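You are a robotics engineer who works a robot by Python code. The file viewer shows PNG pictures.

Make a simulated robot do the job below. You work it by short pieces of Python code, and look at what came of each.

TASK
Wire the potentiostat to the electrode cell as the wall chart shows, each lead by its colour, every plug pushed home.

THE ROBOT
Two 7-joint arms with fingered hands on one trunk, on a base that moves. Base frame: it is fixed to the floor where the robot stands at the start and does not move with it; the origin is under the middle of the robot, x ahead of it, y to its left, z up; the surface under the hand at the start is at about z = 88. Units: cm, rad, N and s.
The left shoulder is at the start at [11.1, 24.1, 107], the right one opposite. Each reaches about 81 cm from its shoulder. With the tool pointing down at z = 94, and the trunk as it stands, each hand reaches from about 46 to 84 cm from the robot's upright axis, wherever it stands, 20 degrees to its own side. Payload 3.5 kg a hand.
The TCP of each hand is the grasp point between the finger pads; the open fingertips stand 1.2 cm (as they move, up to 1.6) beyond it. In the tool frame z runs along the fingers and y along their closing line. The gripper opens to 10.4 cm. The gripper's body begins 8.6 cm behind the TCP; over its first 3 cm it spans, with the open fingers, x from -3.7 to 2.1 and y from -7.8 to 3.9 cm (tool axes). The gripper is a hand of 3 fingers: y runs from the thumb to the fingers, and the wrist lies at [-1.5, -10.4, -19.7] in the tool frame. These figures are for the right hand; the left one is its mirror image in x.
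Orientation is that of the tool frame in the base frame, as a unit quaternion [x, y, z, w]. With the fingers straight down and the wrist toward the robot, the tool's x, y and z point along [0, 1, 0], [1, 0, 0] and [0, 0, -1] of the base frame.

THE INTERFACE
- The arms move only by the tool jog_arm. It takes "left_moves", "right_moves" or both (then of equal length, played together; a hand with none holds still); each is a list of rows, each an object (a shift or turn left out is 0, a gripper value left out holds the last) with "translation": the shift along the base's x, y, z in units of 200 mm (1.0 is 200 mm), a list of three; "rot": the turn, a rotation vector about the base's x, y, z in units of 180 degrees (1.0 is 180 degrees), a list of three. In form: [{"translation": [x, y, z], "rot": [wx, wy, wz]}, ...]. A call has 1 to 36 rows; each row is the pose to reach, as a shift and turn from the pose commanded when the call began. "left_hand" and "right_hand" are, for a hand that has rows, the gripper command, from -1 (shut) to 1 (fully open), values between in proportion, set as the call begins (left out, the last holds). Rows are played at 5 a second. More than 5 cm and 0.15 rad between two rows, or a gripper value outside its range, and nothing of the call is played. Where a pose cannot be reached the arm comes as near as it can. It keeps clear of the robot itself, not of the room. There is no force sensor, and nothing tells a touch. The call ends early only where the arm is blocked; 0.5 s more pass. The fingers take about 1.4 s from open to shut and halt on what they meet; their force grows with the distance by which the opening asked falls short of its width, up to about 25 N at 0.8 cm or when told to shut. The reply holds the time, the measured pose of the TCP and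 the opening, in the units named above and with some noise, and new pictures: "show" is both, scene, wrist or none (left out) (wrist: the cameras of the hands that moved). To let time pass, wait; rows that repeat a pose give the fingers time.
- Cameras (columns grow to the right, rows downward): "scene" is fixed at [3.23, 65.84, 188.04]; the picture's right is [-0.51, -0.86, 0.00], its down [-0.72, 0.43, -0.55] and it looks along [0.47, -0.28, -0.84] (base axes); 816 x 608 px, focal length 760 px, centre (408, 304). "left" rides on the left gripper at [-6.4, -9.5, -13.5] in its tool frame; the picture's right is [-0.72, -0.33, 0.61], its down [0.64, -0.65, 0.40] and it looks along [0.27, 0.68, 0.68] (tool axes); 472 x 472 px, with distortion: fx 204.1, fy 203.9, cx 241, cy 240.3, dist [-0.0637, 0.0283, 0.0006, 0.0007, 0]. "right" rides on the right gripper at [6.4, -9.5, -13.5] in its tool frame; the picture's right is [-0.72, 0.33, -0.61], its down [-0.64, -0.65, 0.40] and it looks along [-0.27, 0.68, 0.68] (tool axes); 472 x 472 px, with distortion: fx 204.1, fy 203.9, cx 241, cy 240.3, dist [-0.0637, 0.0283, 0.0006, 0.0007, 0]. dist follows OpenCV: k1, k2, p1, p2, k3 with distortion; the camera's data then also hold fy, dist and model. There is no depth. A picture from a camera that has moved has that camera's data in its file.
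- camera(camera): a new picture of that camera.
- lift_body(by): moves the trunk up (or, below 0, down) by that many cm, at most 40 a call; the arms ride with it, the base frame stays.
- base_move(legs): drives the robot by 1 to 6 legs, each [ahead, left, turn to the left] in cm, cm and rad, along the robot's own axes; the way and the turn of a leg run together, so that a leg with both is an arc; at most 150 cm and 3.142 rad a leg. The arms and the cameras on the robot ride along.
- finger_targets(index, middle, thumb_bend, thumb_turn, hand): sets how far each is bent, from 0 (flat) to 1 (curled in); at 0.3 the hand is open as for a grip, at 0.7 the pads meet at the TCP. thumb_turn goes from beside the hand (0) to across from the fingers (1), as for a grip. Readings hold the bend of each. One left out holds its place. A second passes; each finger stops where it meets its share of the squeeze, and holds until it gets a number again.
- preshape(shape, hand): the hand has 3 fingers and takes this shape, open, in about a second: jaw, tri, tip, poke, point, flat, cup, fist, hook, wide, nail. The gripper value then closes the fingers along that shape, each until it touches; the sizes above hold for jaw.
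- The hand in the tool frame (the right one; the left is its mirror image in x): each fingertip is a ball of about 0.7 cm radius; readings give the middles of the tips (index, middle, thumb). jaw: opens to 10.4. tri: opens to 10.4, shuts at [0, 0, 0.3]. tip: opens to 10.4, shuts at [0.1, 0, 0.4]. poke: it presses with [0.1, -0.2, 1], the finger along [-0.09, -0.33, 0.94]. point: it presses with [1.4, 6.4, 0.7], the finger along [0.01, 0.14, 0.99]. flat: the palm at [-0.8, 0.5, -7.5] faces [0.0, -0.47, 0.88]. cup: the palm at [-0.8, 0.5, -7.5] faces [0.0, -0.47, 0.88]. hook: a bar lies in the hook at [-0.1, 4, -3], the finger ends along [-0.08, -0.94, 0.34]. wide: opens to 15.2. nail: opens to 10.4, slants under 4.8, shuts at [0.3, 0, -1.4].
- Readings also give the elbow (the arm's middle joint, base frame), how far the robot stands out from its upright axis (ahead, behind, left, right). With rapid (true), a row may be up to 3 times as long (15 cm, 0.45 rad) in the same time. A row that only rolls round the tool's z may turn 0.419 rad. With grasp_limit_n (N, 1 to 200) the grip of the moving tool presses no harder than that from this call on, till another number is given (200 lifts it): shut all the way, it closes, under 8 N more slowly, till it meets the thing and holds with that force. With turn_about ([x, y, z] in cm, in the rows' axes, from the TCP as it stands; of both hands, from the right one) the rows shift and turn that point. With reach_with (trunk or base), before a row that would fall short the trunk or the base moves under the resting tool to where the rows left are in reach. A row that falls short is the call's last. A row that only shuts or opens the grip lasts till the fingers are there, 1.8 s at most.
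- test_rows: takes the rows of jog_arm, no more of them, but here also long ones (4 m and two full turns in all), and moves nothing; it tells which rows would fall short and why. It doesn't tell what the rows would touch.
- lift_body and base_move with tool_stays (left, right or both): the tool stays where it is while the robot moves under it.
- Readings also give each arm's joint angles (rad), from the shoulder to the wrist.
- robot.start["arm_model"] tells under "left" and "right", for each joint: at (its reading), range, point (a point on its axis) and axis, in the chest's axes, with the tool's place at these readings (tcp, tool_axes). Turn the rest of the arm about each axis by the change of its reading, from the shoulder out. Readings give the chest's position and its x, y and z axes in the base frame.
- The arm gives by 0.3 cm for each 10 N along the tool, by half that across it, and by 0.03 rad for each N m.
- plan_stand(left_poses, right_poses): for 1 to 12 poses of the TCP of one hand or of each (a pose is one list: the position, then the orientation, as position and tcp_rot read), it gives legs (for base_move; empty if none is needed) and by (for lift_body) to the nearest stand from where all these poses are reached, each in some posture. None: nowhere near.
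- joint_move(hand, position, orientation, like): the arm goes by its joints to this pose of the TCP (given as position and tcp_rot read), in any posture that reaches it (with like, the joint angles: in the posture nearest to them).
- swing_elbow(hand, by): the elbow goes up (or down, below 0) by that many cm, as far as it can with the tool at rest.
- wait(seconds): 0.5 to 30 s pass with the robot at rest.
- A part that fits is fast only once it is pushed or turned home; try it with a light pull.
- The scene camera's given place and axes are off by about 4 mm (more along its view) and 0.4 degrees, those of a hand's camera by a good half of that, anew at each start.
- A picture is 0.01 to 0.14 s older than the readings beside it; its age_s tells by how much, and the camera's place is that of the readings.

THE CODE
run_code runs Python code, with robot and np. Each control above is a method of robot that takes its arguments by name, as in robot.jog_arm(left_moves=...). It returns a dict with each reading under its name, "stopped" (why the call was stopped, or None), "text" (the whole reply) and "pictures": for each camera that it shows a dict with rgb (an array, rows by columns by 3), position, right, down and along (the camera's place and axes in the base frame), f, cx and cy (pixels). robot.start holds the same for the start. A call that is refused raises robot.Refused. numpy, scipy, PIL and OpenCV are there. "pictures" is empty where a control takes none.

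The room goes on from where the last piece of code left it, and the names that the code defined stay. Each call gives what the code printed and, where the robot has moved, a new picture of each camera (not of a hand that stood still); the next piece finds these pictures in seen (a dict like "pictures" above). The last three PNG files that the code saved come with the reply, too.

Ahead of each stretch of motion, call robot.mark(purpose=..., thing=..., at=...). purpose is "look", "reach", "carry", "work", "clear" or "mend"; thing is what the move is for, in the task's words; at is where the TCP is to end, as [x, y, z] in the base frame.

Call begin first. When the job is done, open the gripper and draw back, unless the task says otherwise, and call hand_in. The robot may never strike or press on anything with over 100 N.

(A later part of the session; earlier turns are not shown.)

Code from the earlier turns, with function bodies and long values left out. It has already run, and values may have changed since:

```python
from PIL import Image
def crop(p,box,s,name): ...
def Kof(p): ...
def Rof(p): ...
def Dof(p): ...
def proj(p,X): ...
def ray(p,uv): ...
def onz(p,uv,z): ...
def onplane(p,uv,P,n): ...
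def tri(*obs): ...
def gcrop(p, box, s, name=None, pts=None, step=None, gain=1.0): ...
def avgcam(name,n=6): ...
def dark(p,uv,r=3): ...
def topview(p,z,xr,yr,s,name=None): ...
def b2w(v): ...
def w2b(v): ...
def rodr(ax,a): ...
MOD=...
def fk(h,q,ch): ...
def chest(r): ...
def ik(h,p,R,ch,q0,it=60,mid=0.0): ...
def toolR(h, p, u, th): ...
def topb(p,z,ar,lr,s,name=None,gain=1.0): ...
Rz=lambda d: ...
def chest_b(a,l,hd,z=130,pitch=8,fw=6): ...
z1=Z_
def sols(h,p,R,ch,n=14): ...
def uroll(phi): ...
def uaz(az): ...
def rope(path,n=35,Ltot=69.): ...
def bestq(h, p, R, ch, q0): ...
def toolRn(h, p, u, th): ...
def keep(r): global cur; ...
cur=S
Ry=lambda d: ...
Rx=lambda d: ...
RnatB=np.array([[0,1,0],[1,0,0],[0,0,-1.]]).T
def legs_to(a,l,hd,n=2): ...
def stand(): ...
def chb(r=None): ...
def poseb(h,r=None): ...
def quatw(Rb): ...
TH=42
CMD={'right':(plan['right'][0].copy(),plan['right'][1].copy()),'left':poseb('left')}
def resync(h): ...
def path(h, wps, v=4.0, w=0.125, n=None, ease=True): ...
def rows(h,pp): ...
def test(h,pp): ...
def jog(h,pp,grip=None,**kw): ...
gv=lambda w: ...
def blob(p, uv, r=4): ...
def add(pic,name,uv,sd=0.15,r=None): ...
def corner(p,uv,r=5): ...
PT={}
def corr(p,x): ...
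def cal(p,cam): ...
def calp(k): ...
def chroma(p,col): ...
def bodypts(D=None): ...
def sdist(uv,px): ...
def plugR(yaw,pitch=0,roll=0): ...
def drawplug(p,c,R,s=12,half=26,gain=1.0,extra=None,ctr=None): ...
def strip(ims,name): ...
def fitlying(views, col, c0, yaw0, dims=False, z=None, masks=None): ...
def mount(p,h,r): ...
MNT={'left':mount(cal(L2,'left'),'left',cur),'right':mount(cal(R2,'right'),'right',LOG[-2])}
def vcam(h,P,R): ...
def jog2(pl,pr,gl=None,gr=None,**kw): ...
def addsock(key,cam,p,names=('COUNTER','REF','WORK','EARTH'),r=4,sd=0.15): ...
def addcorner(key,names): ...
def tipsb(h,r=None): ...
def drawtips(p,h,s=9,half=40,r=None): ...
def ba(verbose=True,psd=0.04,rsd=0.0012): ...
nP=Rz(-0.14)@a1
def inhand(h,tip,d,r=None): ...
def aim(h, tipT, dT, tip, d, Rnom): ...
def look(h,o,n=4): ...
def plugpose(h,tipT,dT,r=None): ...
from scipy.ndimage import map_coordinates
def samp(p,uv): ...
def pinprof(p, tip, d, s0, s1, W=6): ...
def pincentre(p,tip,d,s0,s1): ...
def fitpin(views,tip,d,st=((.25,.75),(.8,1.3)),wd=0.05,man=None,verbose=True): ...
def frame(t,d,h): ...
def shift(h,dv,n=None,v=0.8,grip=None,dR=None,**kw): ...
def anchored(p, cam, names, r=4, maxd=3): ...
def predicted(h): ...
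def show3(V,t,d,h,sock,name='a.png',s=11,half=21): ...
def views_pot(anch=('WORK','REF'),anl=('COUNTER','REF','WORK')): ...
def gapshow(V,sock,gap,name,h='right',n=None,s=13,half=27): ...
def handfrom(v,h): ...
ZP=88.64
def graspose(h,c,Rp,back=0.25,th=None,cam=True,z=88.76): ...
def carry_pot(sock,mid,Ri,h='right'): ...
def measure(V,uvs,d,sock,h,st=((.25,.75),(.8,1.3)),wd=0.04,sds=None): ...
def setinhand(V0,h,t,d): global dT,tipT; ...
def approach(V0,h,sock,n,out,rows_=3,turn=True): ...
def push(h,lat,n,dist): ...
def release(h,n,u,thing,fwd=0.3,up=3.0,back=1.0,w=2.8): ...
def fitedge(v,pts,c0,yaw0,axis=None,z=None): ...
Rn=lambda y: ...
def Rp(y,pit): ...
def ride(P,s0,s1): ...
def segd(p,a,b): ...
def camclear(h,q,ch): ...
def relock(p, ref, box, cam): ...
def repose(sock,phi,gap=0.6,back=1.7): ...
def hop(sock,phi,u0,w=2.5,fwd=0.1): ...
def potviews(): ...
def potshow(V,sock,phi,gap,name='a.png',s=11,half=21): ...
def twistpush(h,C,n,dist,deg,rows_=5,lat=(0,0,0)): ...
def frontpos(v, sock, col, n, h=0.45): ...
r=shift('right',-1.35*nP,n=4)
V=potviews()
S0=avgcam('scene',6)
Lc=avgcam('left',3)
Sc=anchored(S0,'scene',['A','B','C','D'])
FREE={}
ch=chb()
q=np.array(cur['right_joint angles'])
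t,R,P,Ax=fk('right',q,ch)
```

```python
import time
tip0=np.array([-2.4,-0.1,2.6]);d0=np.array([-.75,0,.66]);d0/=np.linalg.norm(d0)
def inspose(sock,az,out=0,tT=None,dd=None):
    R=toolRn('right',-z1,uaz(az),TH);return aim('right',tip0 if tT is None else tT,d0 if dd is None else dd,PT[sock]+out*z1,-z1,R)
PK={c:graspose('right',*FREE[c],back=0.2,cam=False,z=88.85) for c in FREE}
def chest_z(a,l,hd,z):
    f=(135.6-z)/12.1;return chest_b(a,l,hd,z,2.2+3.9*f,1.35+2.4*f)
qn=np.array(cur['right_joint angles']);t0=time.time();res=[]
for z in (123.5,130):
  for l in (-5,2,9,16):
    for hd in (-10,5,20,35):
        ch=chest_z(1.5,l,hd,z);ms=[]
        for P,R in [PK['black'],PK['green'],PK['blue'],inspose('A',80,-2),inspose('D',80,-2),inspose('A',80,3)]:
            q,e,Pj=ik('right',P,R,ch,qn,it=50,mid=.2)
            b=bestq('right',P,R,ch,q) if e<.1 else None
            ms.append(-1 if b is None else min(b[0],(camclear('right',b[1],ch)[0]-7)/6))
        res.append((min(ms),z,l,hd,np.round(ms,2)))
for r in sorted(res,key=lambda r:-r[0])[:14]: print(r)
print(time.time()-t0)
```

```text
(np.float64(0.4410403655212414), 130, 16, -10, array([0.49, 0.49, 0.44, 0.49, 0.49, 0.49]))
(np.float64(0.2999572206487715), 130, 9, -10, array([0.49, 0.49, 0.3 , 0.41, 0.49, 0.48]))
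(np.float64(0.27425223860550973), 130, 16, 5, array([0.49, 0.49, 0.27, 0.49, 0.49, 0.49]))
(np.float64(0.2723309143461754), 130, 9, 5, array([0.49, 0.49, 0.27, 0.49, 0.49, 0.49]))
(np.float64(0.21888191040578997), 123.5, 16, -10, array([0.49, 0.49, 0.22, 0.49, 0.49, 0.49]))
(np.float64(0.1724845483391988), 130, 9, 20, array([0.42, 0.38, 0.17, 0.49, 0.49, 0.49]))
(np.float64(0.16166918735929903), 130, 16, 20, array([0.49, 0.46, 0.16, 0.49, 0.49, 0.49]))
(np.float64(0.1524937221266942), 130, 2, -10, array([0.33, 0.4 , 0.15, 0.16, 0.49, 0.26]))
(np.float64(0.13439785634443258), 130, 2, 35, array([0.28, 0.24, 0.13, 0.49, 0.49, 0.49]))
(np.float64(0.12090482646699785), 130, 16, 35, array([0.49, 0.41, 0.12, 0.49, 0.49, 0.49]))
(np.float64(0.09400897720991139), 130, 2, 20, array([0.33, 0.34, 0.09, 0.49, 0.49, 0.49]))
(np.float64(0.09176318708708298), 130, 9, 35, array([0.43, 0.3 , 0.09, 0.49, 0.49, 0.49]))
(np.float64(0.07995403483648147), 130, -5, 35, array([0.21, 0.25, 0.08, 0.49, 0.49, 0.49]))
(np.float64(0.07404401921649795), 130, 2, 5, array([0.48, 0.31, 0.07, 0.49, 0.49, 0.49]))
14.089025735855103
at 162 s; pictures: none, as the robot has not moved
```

```python
res=[]
names=['black','red','green','blue','Ain','Din','Aout','Dout']
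poses=[PK['black'],PK['red'],PK['green'],PK['blue'],inspose('A',80,-3),inspose('D',80,-3),inspose('A',80,3),inspose('D',80,3)]
for z in (123.5,130,135):
  for l in (13,19,25):
    for hd in (-22,-10,2):
        ch=chest_z(1.5,l,hd,z);ms=[];qs=[]
        for P,R in poses:
            q,e,Pj=ik('right',P,R,ch,qn,it=50,mid=.2)
            b=bestq('right',P,R,ch,q) if e<.1 else None
            ms.append(-1 if b is None else b[0]);qs.append(b)
        res.append((min(ms),z,l,hd,np.round(ms,2),qs))
res.sort(key=lambda r:-r[0])
for r in res[:12]: print(r[:5])
for n_,b in zip(names,res[0][5]): print(n_,b[1],b[2])
```

```text
(np.float64(0.546688046886499), 135, 25, 2, array([0.97, 1.15, 0.98, 0.55, 0.92, 0.63, 1.11, 0.89]))
(np.float64(0.50954531502554), 135, 13, 2, array([0.77, 0.88, 0.76, 0.51, 0.8 , 0.93, 0.88, 1.1 ]))
(np.float64(0.5063695775169252), 135, 19, 2, array([0.86, 1.  , 0.87, 0.51, 0.92, 0.83, 1.01, 1.04]))
(np.float64(0.4430417076403952), 130, 19, -10, array([0.79, 0.95, 0.8 , 0.44, 0.63, 0.63, 0.7 , 0.83]))
(np.float64(0.4012961466999698), 130, 13, -10, array([0.65, 0.82, 0.63, 0.4 , 0.5 , 0.71, 0.58, 0.79]))
(np.float64(0.3514335001198181), 130, 25, 2, array([0.84, 0.98, 0.78, 0.35, 1.13, 0.94, 1.18, 1.09]))
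(np.float64(0.311292645015393), 130, 13, 2, array([0.62, 0.73, 0.6 , 0.31, 0.9 , 1.12, 0.96, 1.17]))
(np.float64(0.308153264728956), 130, 19, 2, array([0.73, 0.88, 0.67, 0.31, 1.03, 1.09, 1.08, 1.22]))
(np.float64(0.2589097195380261), 123.5, 25, -10, array([0.82, 0.97, 0.73, 0.26, 0.85, 0.81, 0.89, 0.9 ]))
(np.float64(0.2212217888178959), 130, 25, -10, array([0.91, 1.1 , 0.95, 0.48, 0.71, 0.22, 0.8 , 0.64]))
(np.float64(0.2201048753036874), 123.5, 19, -10, array([0.69, 0.83, 0.62, 0.22, 0.75, 0.92, 0.79, 0.96]))
(np.float64(0.17002901105600143), 123.5, 13, -10, array([0.63, 0.7 , 0.51, 0.17, 0.62, 0.85, 0.66, 0.88]))
black [ 0.58  0.61 -0.89  1.3  -0.15 -1.04  0.51] [ 21.25 -13.89 113.59]
red [ 0.41  0.8  -0.68  1.31 -0.09 -0.85  0.45] [ 16.59 -19.02 115.  ]
green [ 0.23  1.07 -0.76  1.54 -0.08 -0.98  0.8 ] [ 11.84 -24.14 119.27]
blue [ 0.    1.08 -0.81  1.97 -0.31 -1.25  0.91] [  8.04 -24.4  118.69]
Ain [ 0.89  0.53 -0.92  0.96  1.54 -0.46  0.38] [ 27.67 -11.55 118.19]
Din [ 0.84  0.25  0.39  0.67  0.86 -1.06 -0.24] [ 28.67  -6.58 116.59]
Aout [ 1.17  0.7  -1.39  1.15  1.64 -0.34  0.7 ] [ 29.04 -15.48 124.77]
Dout [ 0.8   0.54 -0.28  0.93  1.34 -0.91  0.14] [ 26.41 -13.05 117.8 ]
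at 162 s; pictures: none, as the robot has not moved
```

```python
ch=chest_z(1.5,22,3,134.5);ql=np.array(cur['left_joint angles'])
tl=np.array(cur['left_fingertips']);out=[]
T=np.array([PT[s]+dz*z1 for s in 'ABCD' for dz in (0,4)])
for cam in [(45,12,108),(44,13,109),(46,13,108)]:
  for al in (-30,-20,-10,0,10):
    for be in (-25,-35,-45,-55):
      for ga in (-20,0,20):
        R=Rz(al)@Ry(be)@Rx(ga)@RnatB;P=np.array(cam)-R@MNT['left'][0];v=vcam('left',P,R);U=proj(v,b2w(T));tips=P+tl@R.T
        if U[:,0].max()>425 or U[:,1].min()<50 or U[:,0].min()<295: continue
        q,e,Pj=ik('left',P,R,ch,ql,it=50,mid=.2)
        if e>.1: continue
        rng=MOD['left']['rng'];m=np.minimum(q-rng[:,0],rng[:,1]-q).min()
        out.append((cam,al,be,ga,P,tips,U[[0,6,7]].round(0).tolist(),m,q,Pj[3],Pj[5]))
for o in out:
    if o[5][:,2].min()>96 and o[0]==(45,12,108): print(o[:4],'P',o[4].round(1),'index',o[5][0].round(0),'thumb',o[5][2].round(0),o[6],'m %.2f'%o[7],'elb',o[9].round(0),'wr',o[10].round(0))
```

```text
((45, 12, 108), -30, -45, 20) P [ 62.4  14.3 107.2] index [ 66.  12. 111.] thumb [ 59.  16. 103.] [[345.0, 277.0], [405.0, 189.0], [373.0, 168.0]] m 0.35 elb [ 26.  43. 114.] wr [ 42.  20. 113.]
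((45, 12, 108), -20, -35, 20) P [ 61.4  17.4 104.8] index [ 66.  15. 108.] thumb [ 57.  19. 101.] [[336.0, 222.0], [401.0, 124.0], [368.0, 102.0]] m 0.35 elb [ 27.  43. 115.] wr [ 41.  19. 114.]
((45, 12, 108), -20, -55, 0) P [ 62.5  12.6 107.9] index [ 66.  11. 112.] thumb [ 59.  14. 103.] [[333.0, 325.0], [414.0, 255.0], [387.0, 226.0]] m 0.27 elb [ 22.  41. 111.] wr [ 42.  22. 111.]
((45, 12, 108), -10, -45, 0) P [ 61.9  15.6 105.1] index [ 66.  14. 109.] thumb [ 58.  16. 101.] [[336.0, 269.0], [423.0, 196.0], [398.0, 167.0]] m 0.35 elb [ 24.  43. 112.] wr [ 41.  21. 112.]
at 162 s; pictures: none, as the robot has not moved
```

```python
out=[];zone=[np.array(x,float) for x in [(67,8.6,100),(67,8.6,106),(63,14,109),(59,18,100),(55,20,89)]]
HP=np.vstack([tl,[[0,7,-3],[0,5,-7],[0,-6,-4],[0,0,-8]]])
scp=w2b(Sc['position'])
def handscore(P,R):
    X=P+HP@R.T
    dz=min(segd(x,zone[i],zone[i+1]) for x in X for i in range(4))
    ds=min(segd(x,PT[s],scp) for x in np.vstack([X,P+np.array([[1.5,-10.4,-19.7],[1,-5,-14]])@R.T]) for s in 'AD')
    return X,dz,ds
for cam in [(44,11,107),(44,14,107),(41,11,108)]:
  for al in range(-40,61,10):
    for be in range(-70,11,10):
      for ga in range(-40,61,10):
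        R=Rz(al)@Ry(be)@Rx(ga)@RnatB;P=np.array(cam)-R@MNT['left'][0];v=vcam('left',P,R);U=proj(v,b2w(T))
        dirs=(b2w(T)-v['position']);dirs/=np.linalg.norm(dirs,axis=1)[:,None]
        if (dirs@v['along']).min()<.55 or U[:,0].max()>440 or U[:,1].min()<30 or U[:,1].max()>440 or U[:,0].min()<60: continue
        if not np.all((U[:,0]>310)|(U[:,1]<165)): continue
        X,dz,ds=handscore(P,R)
        if X[:,2].min()<94 or ((X[:,0]>59)&(X[:,2]<102)).any(): continue
        if dz<6.5: continue
        q,e,Pj=ik('left',P,R,ch,ql,it=40,mid=.2)
        if e>.1: continue
        rng=MOD['left']['rng'];m=np.minimum(q-rng[:,0],rng[:,1]-q).min()
        out.append((cam,al,be,ga,P,X,U[[0,6,7]].round(0).tolist(),m,q,Pj[3],Pj[5],dz,ds))
out.sort(key=lambda o:-o[11])
for o in [o for o in out if o[7]>.25][:25]: print(o[:4],'P',o[4].round(1),'index',o[5][0].round(0),'thumb',o[5][2].round(0),o[6],'m %.2f'%o[7],'elb',o[9].round(0),'wr',o[10].round(0),'dz %.1f ds %.1f'%o[11:])
```

```text
at 162 s; pictures: none, as the robot has not moved
```

```python
print(len(out))
for o in out[:25]: print(o[:4],'P',o[4].round(1),'index',o[5][0].round(0),'thumb',o[5][2].round(0),o[6],'m %.2f'%o[7],o[8],'elb',o[9].round(0),'wr',o[10].round(0),'dz %.1f ds %.1f'%o[11:])
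print(MOD['left']['rng'].T, RnatB)
```

```text
0
[[-1.15 -0.4  -2.57  0.03 -2.86 -2.01 -3.  ]
 [ 2.97  2.57  2.57  2.51  2.86  2.01  3.  ]] [[ 0.  1.  0.]
 [ 1.  0.  0.]
 [ 0.  0. -1.]]
at 162 s; pictures: none, as the robot has not moved
```

```python
out=[];cnt=np.zeros(6,int);rg=np.random.default_rng(1)
Mc=MNT['left'][1]
for it in range(30000):
    cam=np.array([rg.uniform(40,47),rg.uniform(9,18),rg.uniform(103,111)])
    az=np.radians(rg.uniform(-60,35));el=np.radians(rg.uniform(-55,25));ro=np.radians(rg.uniform(-180,180))
    al_=np.array([np.cos(az)*np.cos(el),np.sin(az)*np.cos(el),np.sin(el)]);r_=np.cross(al_,z1);r_/=np.linalg.norm(r_);d_=np.cross(al_,r_)
    r2=np.cos(ro)*r_+np.sin(ro)*d_;d2=np.cross(al_,r2);R=np.array([r2,d2,al_]).T@Mc;P=cam-R@MNT['left'][0]
    c=(T-cam)@np.array([r2,d2,al_]).T
    if c[:,2].min()<5: continue
    U=c[:,:2]/c[:,2:]*198+240;cnt[0]+=1
    if U.max()>440 or U.min()<32: continue
    cnt[1]+=1
    if not np.all((U[:,0]>310)|(U[:,1]<165)): continue
    cnt[2]+=1
    X,dz,ds=handscore(P,R)
    if X[:,2].min()<94 or ((X[:,0]>59)&(X[:,2]<102)).any() or dz<5 or ds<5: continue
    cnt[3]+=1
    W=P+R@[1.5,-10.4,-19.7]
    if W[1]<17 or W[2]<100: continue
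    cnt[4]+=1
    q,e,Pj=ik('left',P,R,ch,ql,it=40,mid=.2)
    if e>.1: continue
    rng=MOD['left']['rng'];m=np.minimum(q-rng[:,0],rng[:,1]-q).min();cnt[5]+=1
    out.append((cam.round(1),np.degrees([az,el,ro]).round(0),R,0,P,X,U[[0,6,7]].round(0).tolist(),m,q,Pj[3],Pj[5],dz,ds))
print(cnt);out.sort(key=lambda o:-o[11])
for o in out[:25]: print(o[:2],'P',o[4].round(1),'index',o[5][0].round(0),'thumb',o[5][2].round(0),o[6],'m %.2f'%o[7],'elb',o[9].round(0),'wr',o[10].round(0),'dz %.1f ds %.1f'%o[11:])
```

```text
[29954 18428  2523   326    85    84]
(array([ 40.9,  11.5, 110.2]), array([-58., -26., -47.])) P [ 46.   -2.6 101. ] index [ 51.  -4. 101.] thumb [ 40.  -1. 102.] [[72.0, 105.0], [176.0, 158.0], [191.0, 135.0]] m 0.24 elb [ 27.  40. 116.] wr [ 41.  19. 103.] dz 15.4 ds 12.1
(array([ 42.3,  17.1, 110.2]), array([ -58.,  -35., -122.])) P [ 48.3   2.5 102.3] index [51.  3. 97.] thumb [ 46.   2. 108.] [[333.0, 131.0], [318.0, 211.0], [344.0, 221.0]] m 0.04 elb [ 10.  34. 107.] wr [ 33.  18. 107.] dz 14.7 ds 15.3
(array([ 42. ,  12.2, 107.9]), array([-60., -35., -39.])) P [46.1 -0.2 96.1] index [51. -2. 96.] thumb [40.  1. 97.] [[82.0, 87.0], [193.0, 129.0], [206.0, 97.0]] m 0.22 elb [ 28.  39. 118.] wr [ 43.  21. 103.] dz 14.6 ds 13.6
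(array([ 42.7,  12.2, 110.2]), array([-58., -26., -63.])) P [ 47.7  -2.4 101.8] index [ 53.  -4. 101.] thumb [ 42.  -2. 104.] [[120.0, 81.0], [205.0, 156.0], [227.0, 138.0]] m 0.23 elb [ 26.  39. 115.] wr [ 40.  19. 103.] dz 14.4 ds 11.2
(array([ 41.7,  12.9, 109.6]), array([-59., -30., -43.])) P [46.4 -0.4 99.2] index [52. -2. 99.] thumb [ 41.   1. 100.] [[93.0, 112.0], [191.0, 154.0], [205.0, 129.0]] m 0.28 elb [ 28.  41. 118.] wr [ 42.  21. 103.] dz 14.1 ds 12.1
(array([ 42.8,  14.2, 110.5]), array([-60., -37., -90.])) P [ 46.8   0.2 100.7] index [51.  0. 97.] thumb [ 43.  -0. 105.] [[251.0, 63.0], [290.0, 153.0], [318.0, 146.0]] m 0.24 elb [ 17.  40. 108.] wr [ 36.  19. 105.] dz 13.9 ds 15.2
(array([ 43.7,  13.7, 109.8]), array([-58., -30., -86.])) P [ 48.8  -0.8 101.4] index [54. -1. 99.] thumb [ 44.  -1. 105.] [[219.0, 72.0], [263.0, 163.0], [291.0, 155.0]] m 0.23 elb [ 20.  39. 110.] wr [ 38.  18. 103.] dz 13.9 ds 12.5
(array([ 40.6,  16.2, 110.5]), array([-58., -36., -94.])) P [ 45.3   2.1 101.2] index [50.  2. 98.] thumb [ 41.   2. 105.] [[273.0, 83.0], [298.0, 165.0], [325.0, 160.0]] m 0.25 elb [ 13.  40. 106.] wr [ 33.  21. 105.] dz 13.8 ds 16.6
(array([ 41.9,  17.9, 110.1]), array([ -55.,  -35., -117.])) P [ 48.3   3.7 102.1] index [52.  4. 98.] thumb [ 46.   3. 107.] [[320.0, 142.0], [312.0, 217.0], [337.0, 225.0]] m 0.07 elb [ 10.  35. 107.] wr [ 32.  19. 106.] dz 13.4 ds 15.2
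(array([ 43.5,  12.2, 110.1]), array([-57., -38., -57.])) P [47.5 -0.2 98.3] index [53. -1. 97.] thumb [ 42.   0. 100.] [[149.0, 78.0], [238.0, 139.0], [259.0, 114.0]] m 0.31 elb [ 28.  42. 116.] wr [ 41.  20. 104.] dz 13.2 ds 12.9
(array([ 41. ,  12.1, 109.3]), array([-51., -40., -40.])) P [46.2  1.2 96.6] index [52. -0. 96.] thumb [40.  2. 98.] [[133.0, 100.0], [225.0, 136.0], [239.0, 108.0]] m 0.37 elb [ 26.  43. 114.] wr [ 40.  21. 105.] dz 12.9 ds 14.0
(array([ 40.6,  14.9, 108.1]), array([-57., -29., -36.])) P [45.9  1.9 97.5] index [51. -0. 98.] thumb [40.  3. 98.] [[109.0, 124.0], [198.0, 156.0], [210.0, 131.0]] m 0.35 elb [ 28.  43. 117.] wr [ 42.  23. 102.] dz 12.8 ds 13.2
(array([ 41.4,   9.5, 110.7]), array([-40., -40., -49.])) P [48.7 -0.6 98.3] index [54. -0. 97.] thumb [ 43.  -2. 100.] [[177.0, 114.0], [254.0, 165.0], [273.0, 142.0]] m 0.19 elb [ 20.  38. 110.] wr [ 37.  17. 105.] dz 12.7 ds 12.3
(array([ 40.4,  10.9, 108.7]), array([-43., -36., -26.])) P [47.8  1.  96.2] index [53. -0. 96.] thumb [42.  2. 96.] [[126.0, 140.0], [217.0, 158.0], [225.0, 129.0]] m 0.32 elb [ 25.  42. 113.] wr [ 40.  20. 105.] dz 12.6 ds 12.1
(array([ 41.9,  10.9, 110.8]), array([-48., -46., -19.])) P [47.   2.5 96.2] index [52.  0. 96.] thumb [41.  4. 97.] [[103.0, 142.0], [201.0, 139.0], [203.0, 106.0]] m 0.35 elb [ 29.  43. 117.] wr [ 43.  21. 109.] dz 12.6 ds 12.7
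(array([ 44.7,  12.9, 108. ]), array([-57., -24., -67.])) P [ 50.1  -1.9 100.2] index [56. -3. 99.] thumb [ 45.  -1. 102.] [[152.0, 80.0], [226.0, 164.0], [252.0, 148.0]] m 0.09 elb [ 25.  35. 116.] wr [ 42.  19. 100.] dz 12.5 ds 10.0
(array([ 42.4,  15.7, 109.1]), array([-59., -25., -64.])) P [ 47.2   1.  100.9] index [ 53.  -0. 100.] thumb [ 42.   2. 103.] [[159.0, 97.0], [225.0, 162.0], [247.0, 147.0]] m 0.34 elb [ 27.  43. 115.] wr [ 40.  22. 101.] dz 12.4 ds 12.2
(array([ 41.2,  14.3, 108.5]), array([-53., -33., -70.])) P [46.8  1.  98.6] index [52.  1. 97.] thumb [ 42.   1. 101.] [[213.0, 84.0], [268.0, 157.0], [292.0, 142.0]] m 0.30 elb [ 19.  41. 109.] wr [ 37.  21. 102.] dz 12.4 ds 14.8
(array([ 40.4,  13. , 110.3]), array([-47., -40., -69.])) P [46.6  1.3 98.7] index [52.  2. 96.] thumb [ 42.   0. 102.] [[231.0, 96.0], [285.0, 163.0], [310.0, 148.0]] m 0.23 elb [ 16.  40. 107.] wr [ 35.  19. 105.] dz 12.3 ds 15.3
(array([ 41.4,  11.8, 110.7]), array([-47., -46., -19.])) P [46.7  3.6 96.1] index [52.  2. 95.] thumb [41.  5. 97.] [[118.0, 137.0], [211.0, 136.0], [215.0, 103.0]] m 0.39 elb [ 28.  44. 117.] wr [ 43.  22. 108.] dz 11.8 ds 12.9
(array([ 42.6,  12.4, 108.6]), array([-49., -36., -38.])) P [48.7  1.3 96.5] index [54.  0. 96.] thumb [43.  2. 97.] [[141.0, 120.0], [231.0, 155.0], [245.0, 127.0]] m 0.31 elb [ 27.  42. 116.] wr [ 42.  21. 104.] dz 11.8 ds 11.9
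(array([ 40.5,  17.3, 110.7]), array([ -43.,  -43., -106.])) P [ 48.2   5.5 100.1] index [52.  7. 96.] thumb [ 45.   4. 105.] [[328.0, 172.0], [329.0, 243.0], [356.0, 249.0]] m 0.04 elb [  8.  34. 107.] wr [ 31.  18. 107.] dz 11.4 ds 15.9
(array([ 46.1,  12.5, 109.5]), array([-57., -32., -64.])) P [50.9 -1.3 99.6] index [56. -2. 98.] thumb [ 45.  -1. 102.] [[153.0, 90.0], [236.0, 164.0], [261.0, 145.0]] m 0.16 elb [ 27.  37. 117.] wr [ 43.  19. 103.] dz 11.4 ds 9.7
(array([ 40.5,  15.5, 108.8]), array([-55., -36., -44.])) P [45.3  3.4 97. ] index [51.  2. 96.] thumb [40.  4. 98.] [[153.0, 102.0], [232.0, 141.0], [247.0, 116.0]] m 0.45 elb [ 27.  46. 115.] wr [ 40.  24. 103.] dz 11.3 ds 14.7
(array([ 41.8,  12.5, 107.3]), array([-45., -33., -29.])) P [49.4  1.8 95.6] index [55.  0. 96.] thumb [44.  2. 96.] [[138.0, 139.0], [227.0, 164.0], [238.0, 136.0]] m 0.30 elb [ 27.  42. 115.] wr [ 42.  22. 103.] dz 11.3 ds 11.4
at 162 s; pictures: none, as the robot has not moved
```

```python
print(sum(o[5][:,1].min()>12 for o in out))
out=[];cnt=np.zeros(6,int)
for it in range(60000):
    cam=np.array([rg.uniform(38,47),rg.uniform(9,18),rg.uniform(103,112)])
    az=np.radians(rg.uniform(-20,40));el=np.radians(rg.uniform(-55,25));ro=np.radians(rg.uniform(-180,180))
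    al_=np.array([np.cos(az)*np.cos(el),np.sin(az)*np.cos(el),np.sin(el)]);r_=np.cross(al_,z1);r_/=np.linalg.norm(r_);d_=np.cross(al_,r_)
    r2=np.cos(ro)*r_+np.sin(ro)*d_;d2=np.cross(al_,r2);R=np.array([r2,d2,al_]).T@Mc;P=cam-R@MNT['left'][0]
    c=(T-cam)@np.array([r2,d2,al_]).T
    if c[:,2].min()<5: continue
    U=c[:,:2]/c[:,2:]*198+240;cnt[0]+=1
    if U.max()>445 or U.min()<27: continue
    cnt[1]+=1
    if not np.all((U[:,0]>300)|(U[:,1]<170)): continue
    cnt[2]+=1
    W=P+R@[1.5,-10.4,-19.7]
    if W[1]<15 or W[2]<100: continue
    X,dz,ds=handscore(P,R)
    if X[:,2].min()<94 or ((X[:,0]>59)&(X[:,2]<102)).any() or X[:,1].min()<12: continue
    cnt[3]+=1
    if dz<3 or ds<4: continue
    cnt[4]+=1
    q,e,Pj=ik('left',P,R,ch,ql,it=40,mid=.2)
    if e>.1: continue
    rng=MOD['left']['rng'];m=np.minimum(q-rng[:,0],rng[:,1]-q).min();cnt[5]+=1
    out.append((cam.round(1),np.degrees([az,el,ro]).round(0),R,0,P,X,U[[0,6,7]].round(0).tolist(),m,q,Pj[3],Pj[5],dz,ds))
print(cnt);out.sort(key=lambda o:-o[11])
for o in out[:25]: print(o[:2],'P',o[4].round(1),'index',o[5][0].round(0),'thumb',o[5][2].round(0),o[6],'m %.2f'%o[7],'elb',o[9].round(0),'wr',o[10].round(0),'dz %.1f ds %.1f'%o[11:])
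```

```text
3
[59461 28790  6033  1203   262   230]
(array([ 39. ,  17.9, 109.3]), array([15., -3., 60.])) P [ 54.8  25.  106.2] index [ 59.  23. 109.] thumb [ 50.  26. 103.] [[366.0, 164.0], [435.0, 67.0], [406.0, 48.0]] m 0.55 elb [ 22.  49. 111.] wr [ 35.  24. 116.] dz 8.8 ds 6.1
(array([ 38. ,  17.5, 111.8]), array([ 9., -3., 38.])) P [ 54.5  21.9 107.6] index [ 59.  21. 111.] thumb [ 50.  22. 104.] [[363.0, 244.0], [441.0, 192.0], [424.0, 167.0]] m 0.54 elb [ 19.  49. 108.] wr [ 34.  26. 115.] dz 8.2 ds 4.6
(array([ 38.7,  16.8, 112. ]), array([ 14., -10.,  65.])) P [ 54.   23.8 107.1] index [ 59.  22. 109.] thumb [ 49.  25. 104.] [[341.0, 167.0], [395.0, 78.0], [370.0, 60.0]] m 0.52 elb [ 27.  49. 115.] wr [ 35.  23. 119.] dz 7.7 ds 4.7
(array([ 38.6,  15.8, 103.6]), array([16., 12., 60.])) P [ 54.5  23.2 104.8] index [ 58.  21. 109.] thumb [ 51.  25. 100.] [[368.0, 174.0], [435.0, 69.0], [397.0, 58.0]] m 0.44 elb [ 18.  46. 107.] wr [ 33.  22. 109.] dz 7.2 ds 5.9
(array([ 38.1,  16. , 109. ]), array([12.,  1., 51.])) P [ 54.5  21.8 106.6] index [ 59.  20. 110.] thumb [ 50.  23. 102.] [[361.0, 213.0], [430.0, 139.0], [405.0, 119.0]] m 0.50 elb [ 20.  48. 109.] wr [ 33.  24. 114.] dz 7.1 ds 4.2
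(array([ 39.8,  17.7, 110.1]), array([ 16., -17.,  46.])) P [ 54.2  24.1 102.3] index [ 59.  24. 105.] thumb [49. 24. 99.] [[346.0, 169.0], [434.0, 96.0], [420.0, 64.0]] m 0.58 elb [ 22.  50. 111.] wr [ 36.  26. 115.] dz 6.9 ds 9.2
(array([ 38.4,  16.6, 111.3]), array([10., -6., 43.])) P [ 54.6  21.5 106.4] index [ 59.  21. 110.] thumb [ 50.  22. 103.] [[352.0, 226.0], [426.0, 167.0], [409.0, 143.0]] m 0.54 elb [ 21.  49. 109.] wr [ 34.  25. 115.] dz 6.9 ds 4.6
(array([ 38.8,  16.8, 109.4]), array([11., -3., 55.])) P [ 55.   22.6 106.1] index [ 60.  21. 109.] thumb [ 51.  24. 102.] [[353.0, 196.0], [418.0, 116.0], [393.0, 97.0]] m 0.53 elb [ 22.  49. 110.] wr [ 35.  24. 115.] dz 6.8 ds 4.5
(array([ 39.7,  16.5, 108.9]), array([ 14.,   3., -25.])) P [ 57.   18.6 106.9] index [ 60.  22. 110.] thumb [ 54.  14. 104.] [[305.0, 371.0], [406.0, 430.0], [420.0, 396.0]] m 0.21 elb [ 14.  39. 107.] wr [ 36.  23. 102.] dz 6.8 ds 6.5
(array([ 41.6,  16.5, 111.8]), array([ 19., -21.,  55.])) P [ 55.1  23.9 103.3] index [ 60.  23. 105.] thumb [ 50.  24. 101.] [[340.0, 154.0], [427.0, 62.0], [410.0, 27.0]] m 0.56 elb [ 28.  50. 116.] wr [ 38.  24. 118.] dz 6.7 ds 7.1
(array([ 39.2,  17.8, 107.5]), array([14., -8., 65.])) P [ 54.7  24.8 103.2] index [ 60.  23. 105.] thumb [ 50.  26. 100.] [[326.0, 145.0], [380.0, 47.0], [351.0, 27.0]] m 0.56 elb [ 24.  49. 112.] wr [ 36.  24. 115.] dz 6.7 ds 7.4
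(array([ 38.7,  16.4, 110.6]), array([ 17., -15.,  55.])) P [ 53.2  23.4 103.7] index [ 58.  22. 106.] thumb [ 48.  24. 101.] [[333.0, 166.0], [405.0, 85.0], [385.0, 58.0]] m 0.55 elb [ 24.  49. 112.] wr [ 35.  24. 117.] dz 6.7 ds 7.6
(array([ 39.4,  13.6, 106.9]), array([ 15.,   9., -10.])) P [ 56.6  16.9 106.3] index [ 59.  20. 111.] thumb [ 54.  13. 102.] [[320.0, 352.0], [435.0, 381.0], [436.0, 341.0]] m 0.14 elb [ 13.  37. 107.] wr [ 35.  21. 102.] dz 6.5 ds 4.4
(array([ 40.6,  17.5, 110.2]), array([ 14.,  -6., -30.])) P [ 57.4  19.2 105.6] index [ 61.  23. 108.] thumb [ 54.  15. 104.] [[309.0, 358.0], [404.0, 425.0], [426.0, 397.0]] m 0.12 elb [ 12.  37. 107.] wr [ 35.  23. 103.] dz 6.4 ds 8.3
(array([ 40.5,  15.8, 110. ]), array([ 12.,   1., -16.])) P [ 57.7  18.  107.1] index [ 61.  21. 111.] thumb [ 55.  14. 104.] [[313.0, 358.0], [420.0, 400.0], [430.0, 365.0]] m 0.06 elb [ 11.  35. 107.] wr [ 36.  23. 104.] dz 6.4 ds 5.2
(array([ 39.2,  14.1, 111.9]), array([ -7., -53.,  53.])) P [47.7 15.6 96.6] index [52. 13. 95.] thumb [42. 18. 97.] [[161.0, 163.0], [205.0, 96.0], [186.0, 66.0]] m 0.48 elb [ 32.  47. 123.] wr [ 43.  22. 117.] dz 6.3 ds 11.3
(array([ 40.1,  16. , 107.2]), array([12.,  3., 52.])) P [ 56.5  22.  105.5] index [ 61.  21. 109.] thumb [ 53.  23. 101.] [[366.0, 206.0], [443.0, 121.0], [413.0, 100.0]] m 0.47 elb [ 20.  47. 109.] wr [ 35.  24. 112.] dz 6.2 ds 4.0
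(array([ 40.5,  17.6, 107.5]), array([ 15., -14.,  51.])) P [ 55.3  24.2 100.7] index [ 60.  23. 103.] thumb [50. 24. 98.] [[336.0, 155.0], [418.0, 68.0], [398.0, 36.0]] m 0.56 elb [ 22.  49. 111.] wr [ 37.  25. 113.] dz 6.1 ds 9.1
(array([ 38.1,  10.2, 103.5]), array([19., 16., 53.])) P [ 53.6  18.  105.7] index [ 57.  17. 110.] thumb [ 50.  19. 101.] [[366.0, 228.0], [442.0, 138.0], [404.0, 123.0]] m 0.29 elb [ 18.  41. 108.] wr [ 31.  17. 108.] dz 6.1 ds 5.0
(array([ 38.4,  17.5, 109. ]), array([10., -9., 14.])) P [ 54.6  20.5 102.9] index [ 59.  22. 106.] thumb [50. 19. 99.] [[343.0, 257.0], [436.0, 240.0], [433.0, 210.0]] m 0.39 elb [ 12.  44. 105.] wr [ 34.  27. 108.] dz 6.1 ds 8.3
(array([ 38.6,  15.9, 110.3]), array([-13., -50.,  53.])) P [47.9 16.2 95.5] index [52. 13. 95.] thumb [43. 19. 96.] [[156.0, 169.0], [197.0, 104.0], [177.0, 76.0]] m 0.52 elb [ 31.  48. 122.] wr [ 43.  23. 116.] dz 6.0 ds 11.9
(array([ 40.7,  17.6, 107.1]), array([12., -5., 65.])) P [ 56.7  23.9 103.6] index [ 61.  22. 106.] thumb [ 52.  26. 100.] [[332.0, 157.0], [387.0, 58.0], [357.0, 40.0]] m 0.54 elb [ 24.  49. 112.] wr [ 37.  24. 114.] dz 6.0 ds 5.9
(array([ 38.1,  15.7, 108.5]), array([  8.,   2., -11.])) P [ 55.4  16.8 105.9] index [ 59.  19. 110.] thumb [ 52.  14. 102.] [[303.0, 331.0], [394.0, 353.0], [399.0, 323.0]] m 0.05 elb [  9.  35. 107.] wr [ 34.  24. 103.] dz 6.0 ds 5.0
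(array([ 39.7,  14.3, 111.2]), array([13., -5.,  9.])) P [ 56.   18.1 106.1] index [ 60.  20. 110.] thumb [ 52.  16. 102.] [[340.0, 300.0], [445.0, 295.0], [443.0, 262.0]] m 0.33 elb [ 15.  43. 106.] wr [ 34.  23. 110.] dz 6.0 ds 4.6
(array([ 38.4,  15.7, 104.6]), array([ 9., 13., 73.])) P [ 54.8  21.6 106.8] index [ 59.  19. 110.] thumb [ 51.  24. 103.] [[351.0, 180.0], [384.0, 82.0], [349.0, 79.0]] m 0.45 elb [ 21.  46. 109.] wr [ 33.  21. 112.] dz 6.0 ds 4.1
at 162 s; pictures: none, as the robot has not moved
```

```python
r=release('right',nP,uroll(0),'green plug in EARTH',fwd=0.1,w=2.8,up=2.5,back=0.8)
robot.mark(purpose='reach',thing='free plug of the black lead',at=b2w(PK['black'][0]).tolist())
r=keep(robot.lift_body(by=11.0));resync('left');resync('right')
print(r['text']);print(tipsb('left'),tipsb('right'),chb())
S1=avgcam('scene',6);S1c=anchored(S1,'scene',['A','B','C','D'])
print([(s,frontpos(S1c,s,c,nP)) for s,c in (('REF','blue'),('WORK','red'),('EARTH','green'),('COUNTER','black'))])
gcrop(S1,(230,380,400,570),5,'a.png')
```

```text
right t 163.8 at [60.21 29.63 94.76] err [ 0.01 -0.12  0.03] rot err deg [-0.05 -0.06 -0.02] grip 2.9 q [0.988, 0.817, -1.066, 1.791, 1.014, -0.716, -0.862] elbow [ 29.08  -0.78 109.68]
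time_s: 165.7
left_position: [37.84, 79.93, 110.17]
left_tcp_rot: [0.811, 0.486, 0.168, 0.279]
left_grip_width: 10.37
left_shape: jaw
left_bend: [0.3, 0.3, 0.3, 0.97]
left_fingertips: [[-0.55, 5.68, 0.34], [1.14, 5.93, 0.48], [-0.11, -5.9, 0.17]]
left_joint angles: [1.422, 0.51, -1.784, 0.878, 0.105, 0.588, 1.346]
left_elbow: [-5.14, 84.99, 128.71]
right_position: [43.16, 51.32, 105.67]
right_tcp_rot: [-0.195, 0.913, 0.066, 0.352]
right_grip_width: 2.9
right_shape: tip
right_bend: [0.58, 0.93, 0.59, 1.0]
right_fingertips: [[-0.03, 2.16, 0.34], [-0.83, -0.23, -4.74], [0.0, -2.16, 0.29]]
right_joint angles: [0.901, 0.744, -0.984, 1.689, 1.061, -0.754, -0.981]
right_elbow: [25.02, 11.54, 120.01]
trunk travel left (down, up): [-43.9, 31.5]
robot x, y, heading: [-14.5, 38.35, 0.489]
stands out: [70.9, 24.0, 42.9, 50.4]
chest position: [-13.62, 39.18, 134.39]
chest axes: [[0.8795, 0.4738, -0.0439], [-0.4742, 0.8804, 0.0], [0.0387, 0.0208, 0.999]]
[[ 69.28  53.89 113.4 ]
 [ 70.79  54.72 113.45]
 [ 63.94  61.43 106.4 ]] [[ 60.42  31.75 105.4 ]
 [ 57.62  29.43 109.75]
 [ 60.37  27.43 105.49]] (array([  3.31,  41.35, 134.39]), array([[ 1.  , -0.08,  0.04],
       [ 0.08,  1.  ,  0.  ],
       [-0.04,  0.  ,  1.  ]]))
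scene anchor [('A', [-0.0, 0.0]), ('B', [-0.0, -0.0]), ('C', [-0.0, 0.0]), ('D', [-0.0, -0.0])] res 0.2
[('REF', 0.107), ('WORK', 0.14), ('EARTH', 0.233), ('COUNTER', -0.167)]
at 166 s; pictures: scene, right, left, a.png
```

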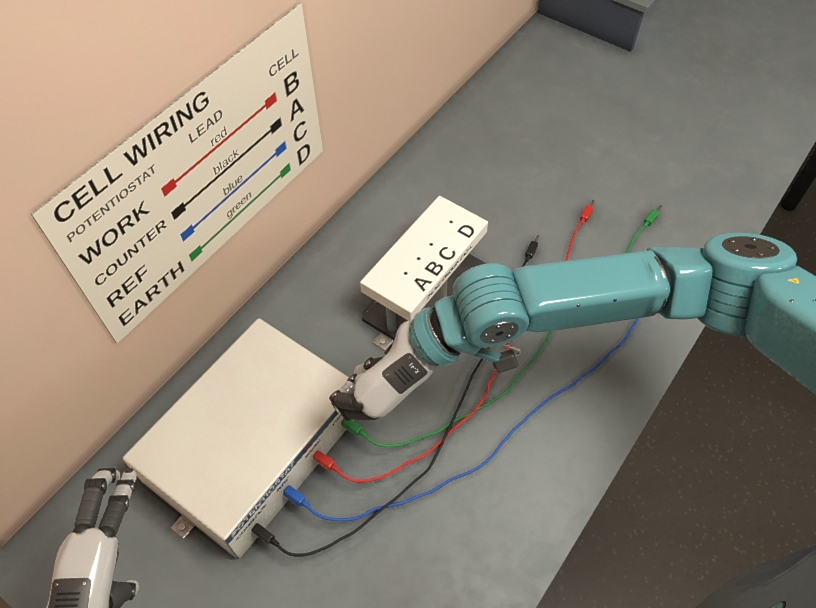

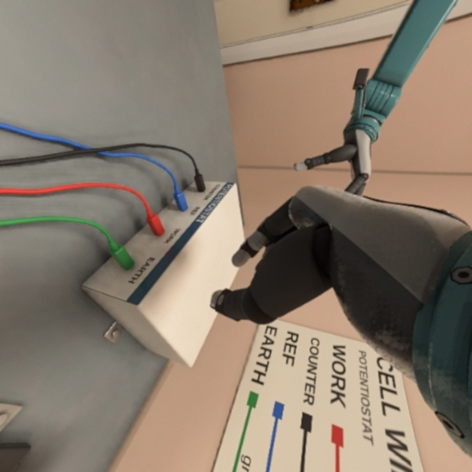

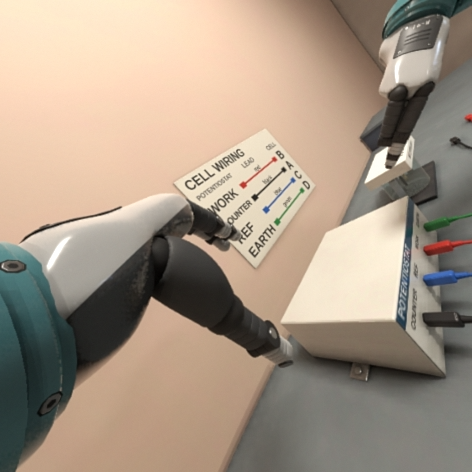

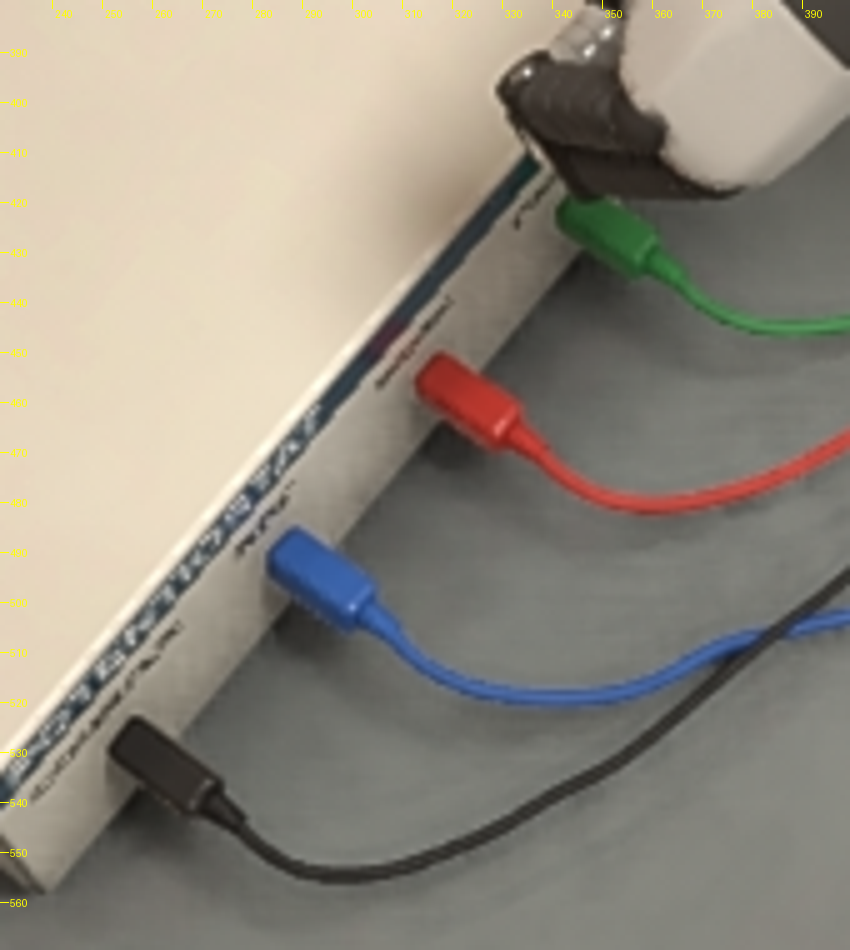

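```python
lg=legs_to(1.8,22,3,n=1);print(lg)
r=keep(robot.base_move(legs=lg));resync('left');resync('right');print(stand(),chb(),CMD['left'][0],CMD['right'][0])
S1=avgcam('scene',8);S1c=anchored(S1,'scene',['A','B','C','D'])
print([(s,frontpos(S1c,s,c,nP)) for s,c in (('REF','blue'),('WORK','red'),('EARTH','green'),('COUNTER','black'))])
gcrop(S1,(230,380,400,570),5,'a.png')
```

```text
[[-1.5731380629346186, -18.88066343260385, -0.022124425091516797]]
(array([ 1.64, 22.09]), np.float64(3.408199489201018)) (array([  3.02,  22.17, 134.46]), array([[ 1.  , -0.06,  0.04],
       [ 0.06,  1.  ,  0.  ],
       [-0.04,  0.  ,  1.  ]])) [ 66.81  37.5  110.25] [ 59.58   9.28 105.71]
scene anchor [('A', [-0.0, 0.0]), ('B', [-0.0, -0.0]), ('C', [-0.0, 0.0]), ('D', [-0.0, -0.0])] res 0.2
[('REF', 0.107), ('WORK', 0.14), ('EARTH', 0.127), ('COUNTER', -0.167)]
at 168 s; pictures: scene, right, left, a.png
```

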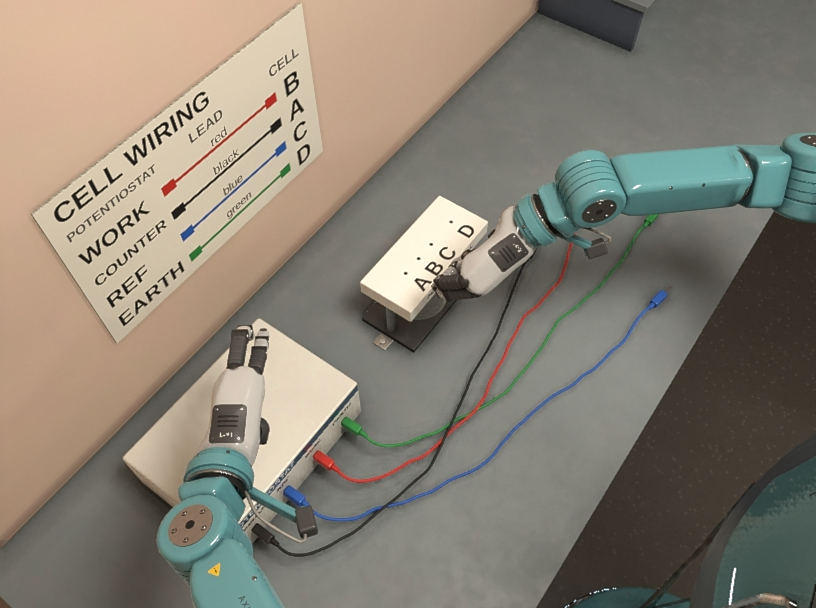

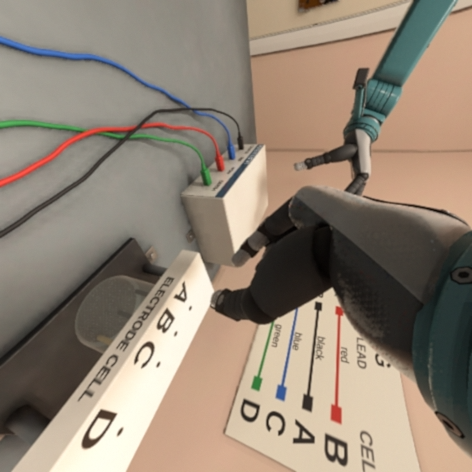

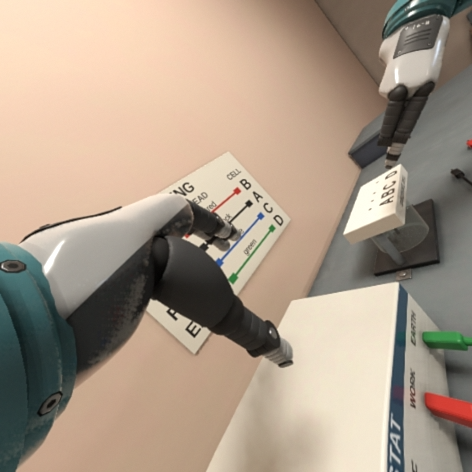

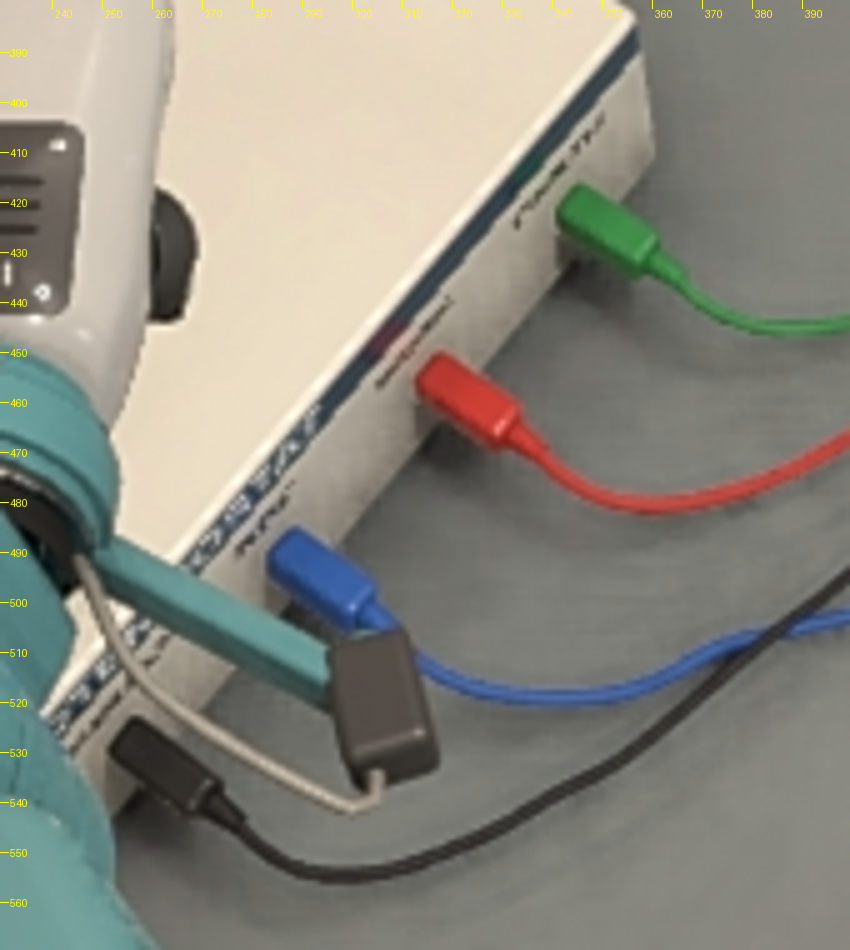

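```python
c0=w2b(onz(S1c,(657,298),ZP));c,R,D,y,e=fitlying([S1c],'blue',c0,-95,z=ZP);FREE['blue']=(c,R);print('blue',c,y,e)
R1=avgcam('right',6);R1c=anchored(R1,'right',['A','B','C','D']);print(handfrom(R1c,'right')[0],poseb('right')[0])
L1=avgcam('left',6);L1c=anchored(L1,'left',['A','B','C','D'],r=3);print(handfrom(L1c,'left')[0],poseb('left')[0])
c,R,D,y,e=fitlying([Sc,L1c],'black',FREE['black'][0],-80,z=ZP);print(c,y,e)
strip([drawplug(S1c,*FREE['blue']),drawplug(L1c,*FREE['black'],half=20)],'a.png')
def campose(cam,az,el,ro):
    az,el,ro=np.radians([az,el,ro]);al_=np.array([np.cos(az)*np.cos(el),np.sin(az)*np.cos(el),np.sin(el)]);r_=np.cross(al_,z1);r_/=np.linalg.norm(r_);d_=np.cross(al_,r_)
    r2=np.cos(ro)*r_+np.sin(ro)*d_;d2=np.cross(al_,r2);R=np.array([r2,d2,al_]).T@Mc;return np.array(cam)-R@MNT['left'][0],R
OB=campose((40.5,15.5,109.5),15,-15,48);X,dz,ds=handscore(*OB);print(OB[0],X.round(0),dz,ds,proj(vcam('left',*OB),b2w(T)).round(0))
Pg,Rg=PK['black']
pr=path('right',[((55.5,-5,103.5),Rz(25)@Rg),(Pg+[-1,0,6],Rg),(Pg+[0,0,2.2],Rg,2.5),(Pg,Rg,0.9)])
pl=path('left',[OB],n=len(pr));print(len(pr),len(pl))
test('right',pr);test('left',pl);
```

```text
blue [ 36.53 -16.22  88.64] -99.88168613893168 0.03731090574154621
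right anchor [('A', [0.5, 0.7]), ('B', [0.5, 0.7]), ('C', [0.5, 0.9]), ('D', [0.7, 1.2])] res 0.5
[ 59.66   9.17 105.51] [ 59.58   9.28 105.71]
left anchor [('A', [0.2, 0.4]), ('B', [0.3, 0.4]), ('C', [0.2, 0.2]), ('D', [0.3, 0.4])] res 0.8
[ 66.78  37.53 110.16] [ 66.81  37.5  110.25]
[ 57.56 -12.94  88.64] -80.9840033823463 0.1967821819715756
[ 55.26  21.74 102.34] [[ 60.  21. 105.]
 [ 61.  23. 105.]
 [ 50.  22.  99.]
 [ 60.  21. 108.]
 [ 56.  21. 111.]
 [ 48.  22. 103.]
 [ 51.  22. 109.]] 4.625254908734034 6.820721318760844 [[334. 182.]
 [314. 159.]
 [354. 164.]
 [335. 139.]
 [375. 144.]
 [356. 118.]
 [413. 110.]
 [395.  80.]]
18 18
18 rows: every row is in reach
right fingertips at the last pose, as now bent (base frame): [[59.6, 12.7, 88.9], [56.1, 13.7, 93.2], [55.9, 10.4, 88.9]]
18 rows: every row is in reach
left fingertips at the last pose, as now bent (base frame): [[46.9, 43.5, 104.8], [46.4, 45.1, 104.8], [37.0, 40.3, 99.3]]
at 168 s; pictures: scene, a.png
```

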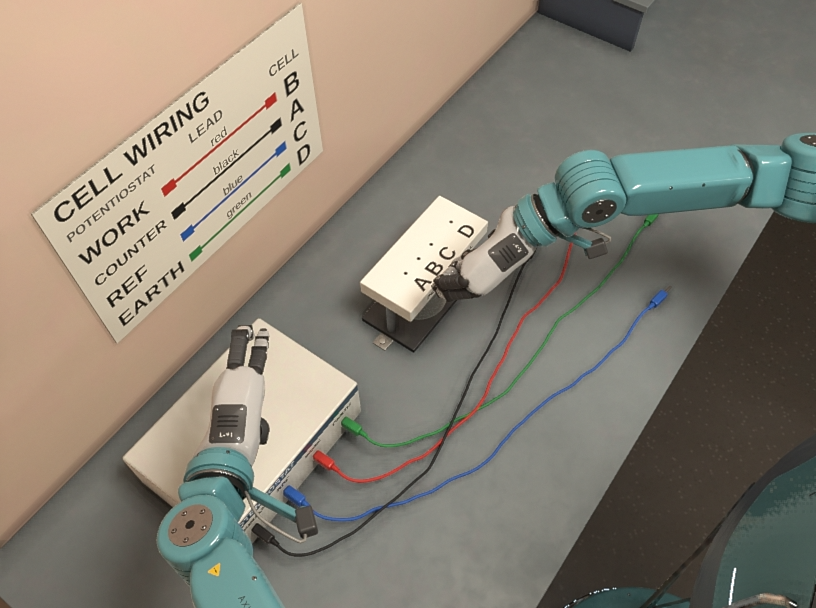

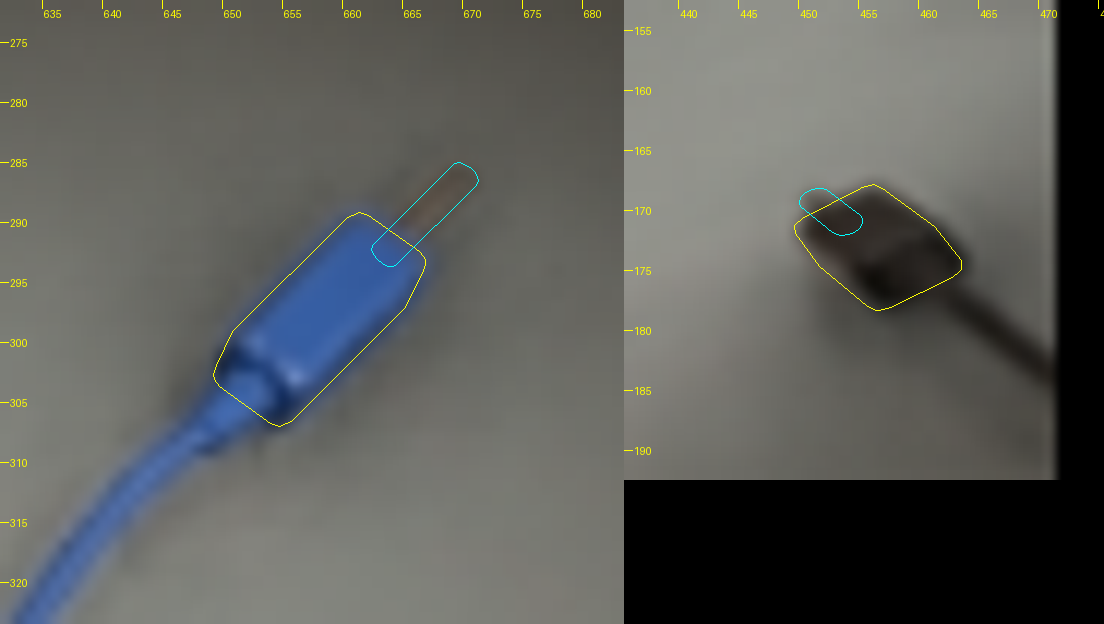

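```python
CMD['right']=handfrom(R1c,'right');CMD['left']=handfrom(L1c,'left')
OB=campose((40.3,16.2,109.7),14,-15,48)
Pg,Rg=PK['black']=graspose('right',*FREE['black'],back=0.2,cam=False,z=88.9)
pr=path('right',[((55.5,-5,103.5),Rz(25)@Rg),(Pg+[-1,0,6],Rg),(Pg+[0,0,2.2],Rg,2.5),(Pg,Rg,0.9)])
pl=path('left',[OB],n=len(pr))
robot.mark(purpose='reach',thing='free plug of the black lead',at=b2w(Pg).tolist())
r=jog2(pl,pr);print(tipsb('right'),chb()[0])
R1=avgcam('right',4);L1=avgcam('left',4);S2=avgcam('scene',4)
strip([drawplug(cal(R1,'right'),*FREE['black'],half=40,s=8),drawplug(cal(S2,'scene'),*FREE['black'],half=40,s=8)],'a.png')
```

```text
left at [ 55.29  22.26 102.8 ] err [0.12 0.07 0.26] [-0.03 -0.39  0.07] grip 10.37 q [0.986, 0.197, -1.475, 1.618, -0.183, -1.319, 1.435]
right at [ 57.54 -12.42  89.49] err [0.04 0.16 0.3 ] [0.2  0.01 0.16] grip 2.9 q [0.492, 0.529, -0.719, 1.363, -0.236, -1.105, 0.405]
[[ 59.71 -12.3   89.26]
 [ 56.89  -9.95  93.58]
 [ 55.45 -12.97  89.27]] [  3.01  22.23 134.61]
at 172 s; pictures: scene, right, left, a.png
```

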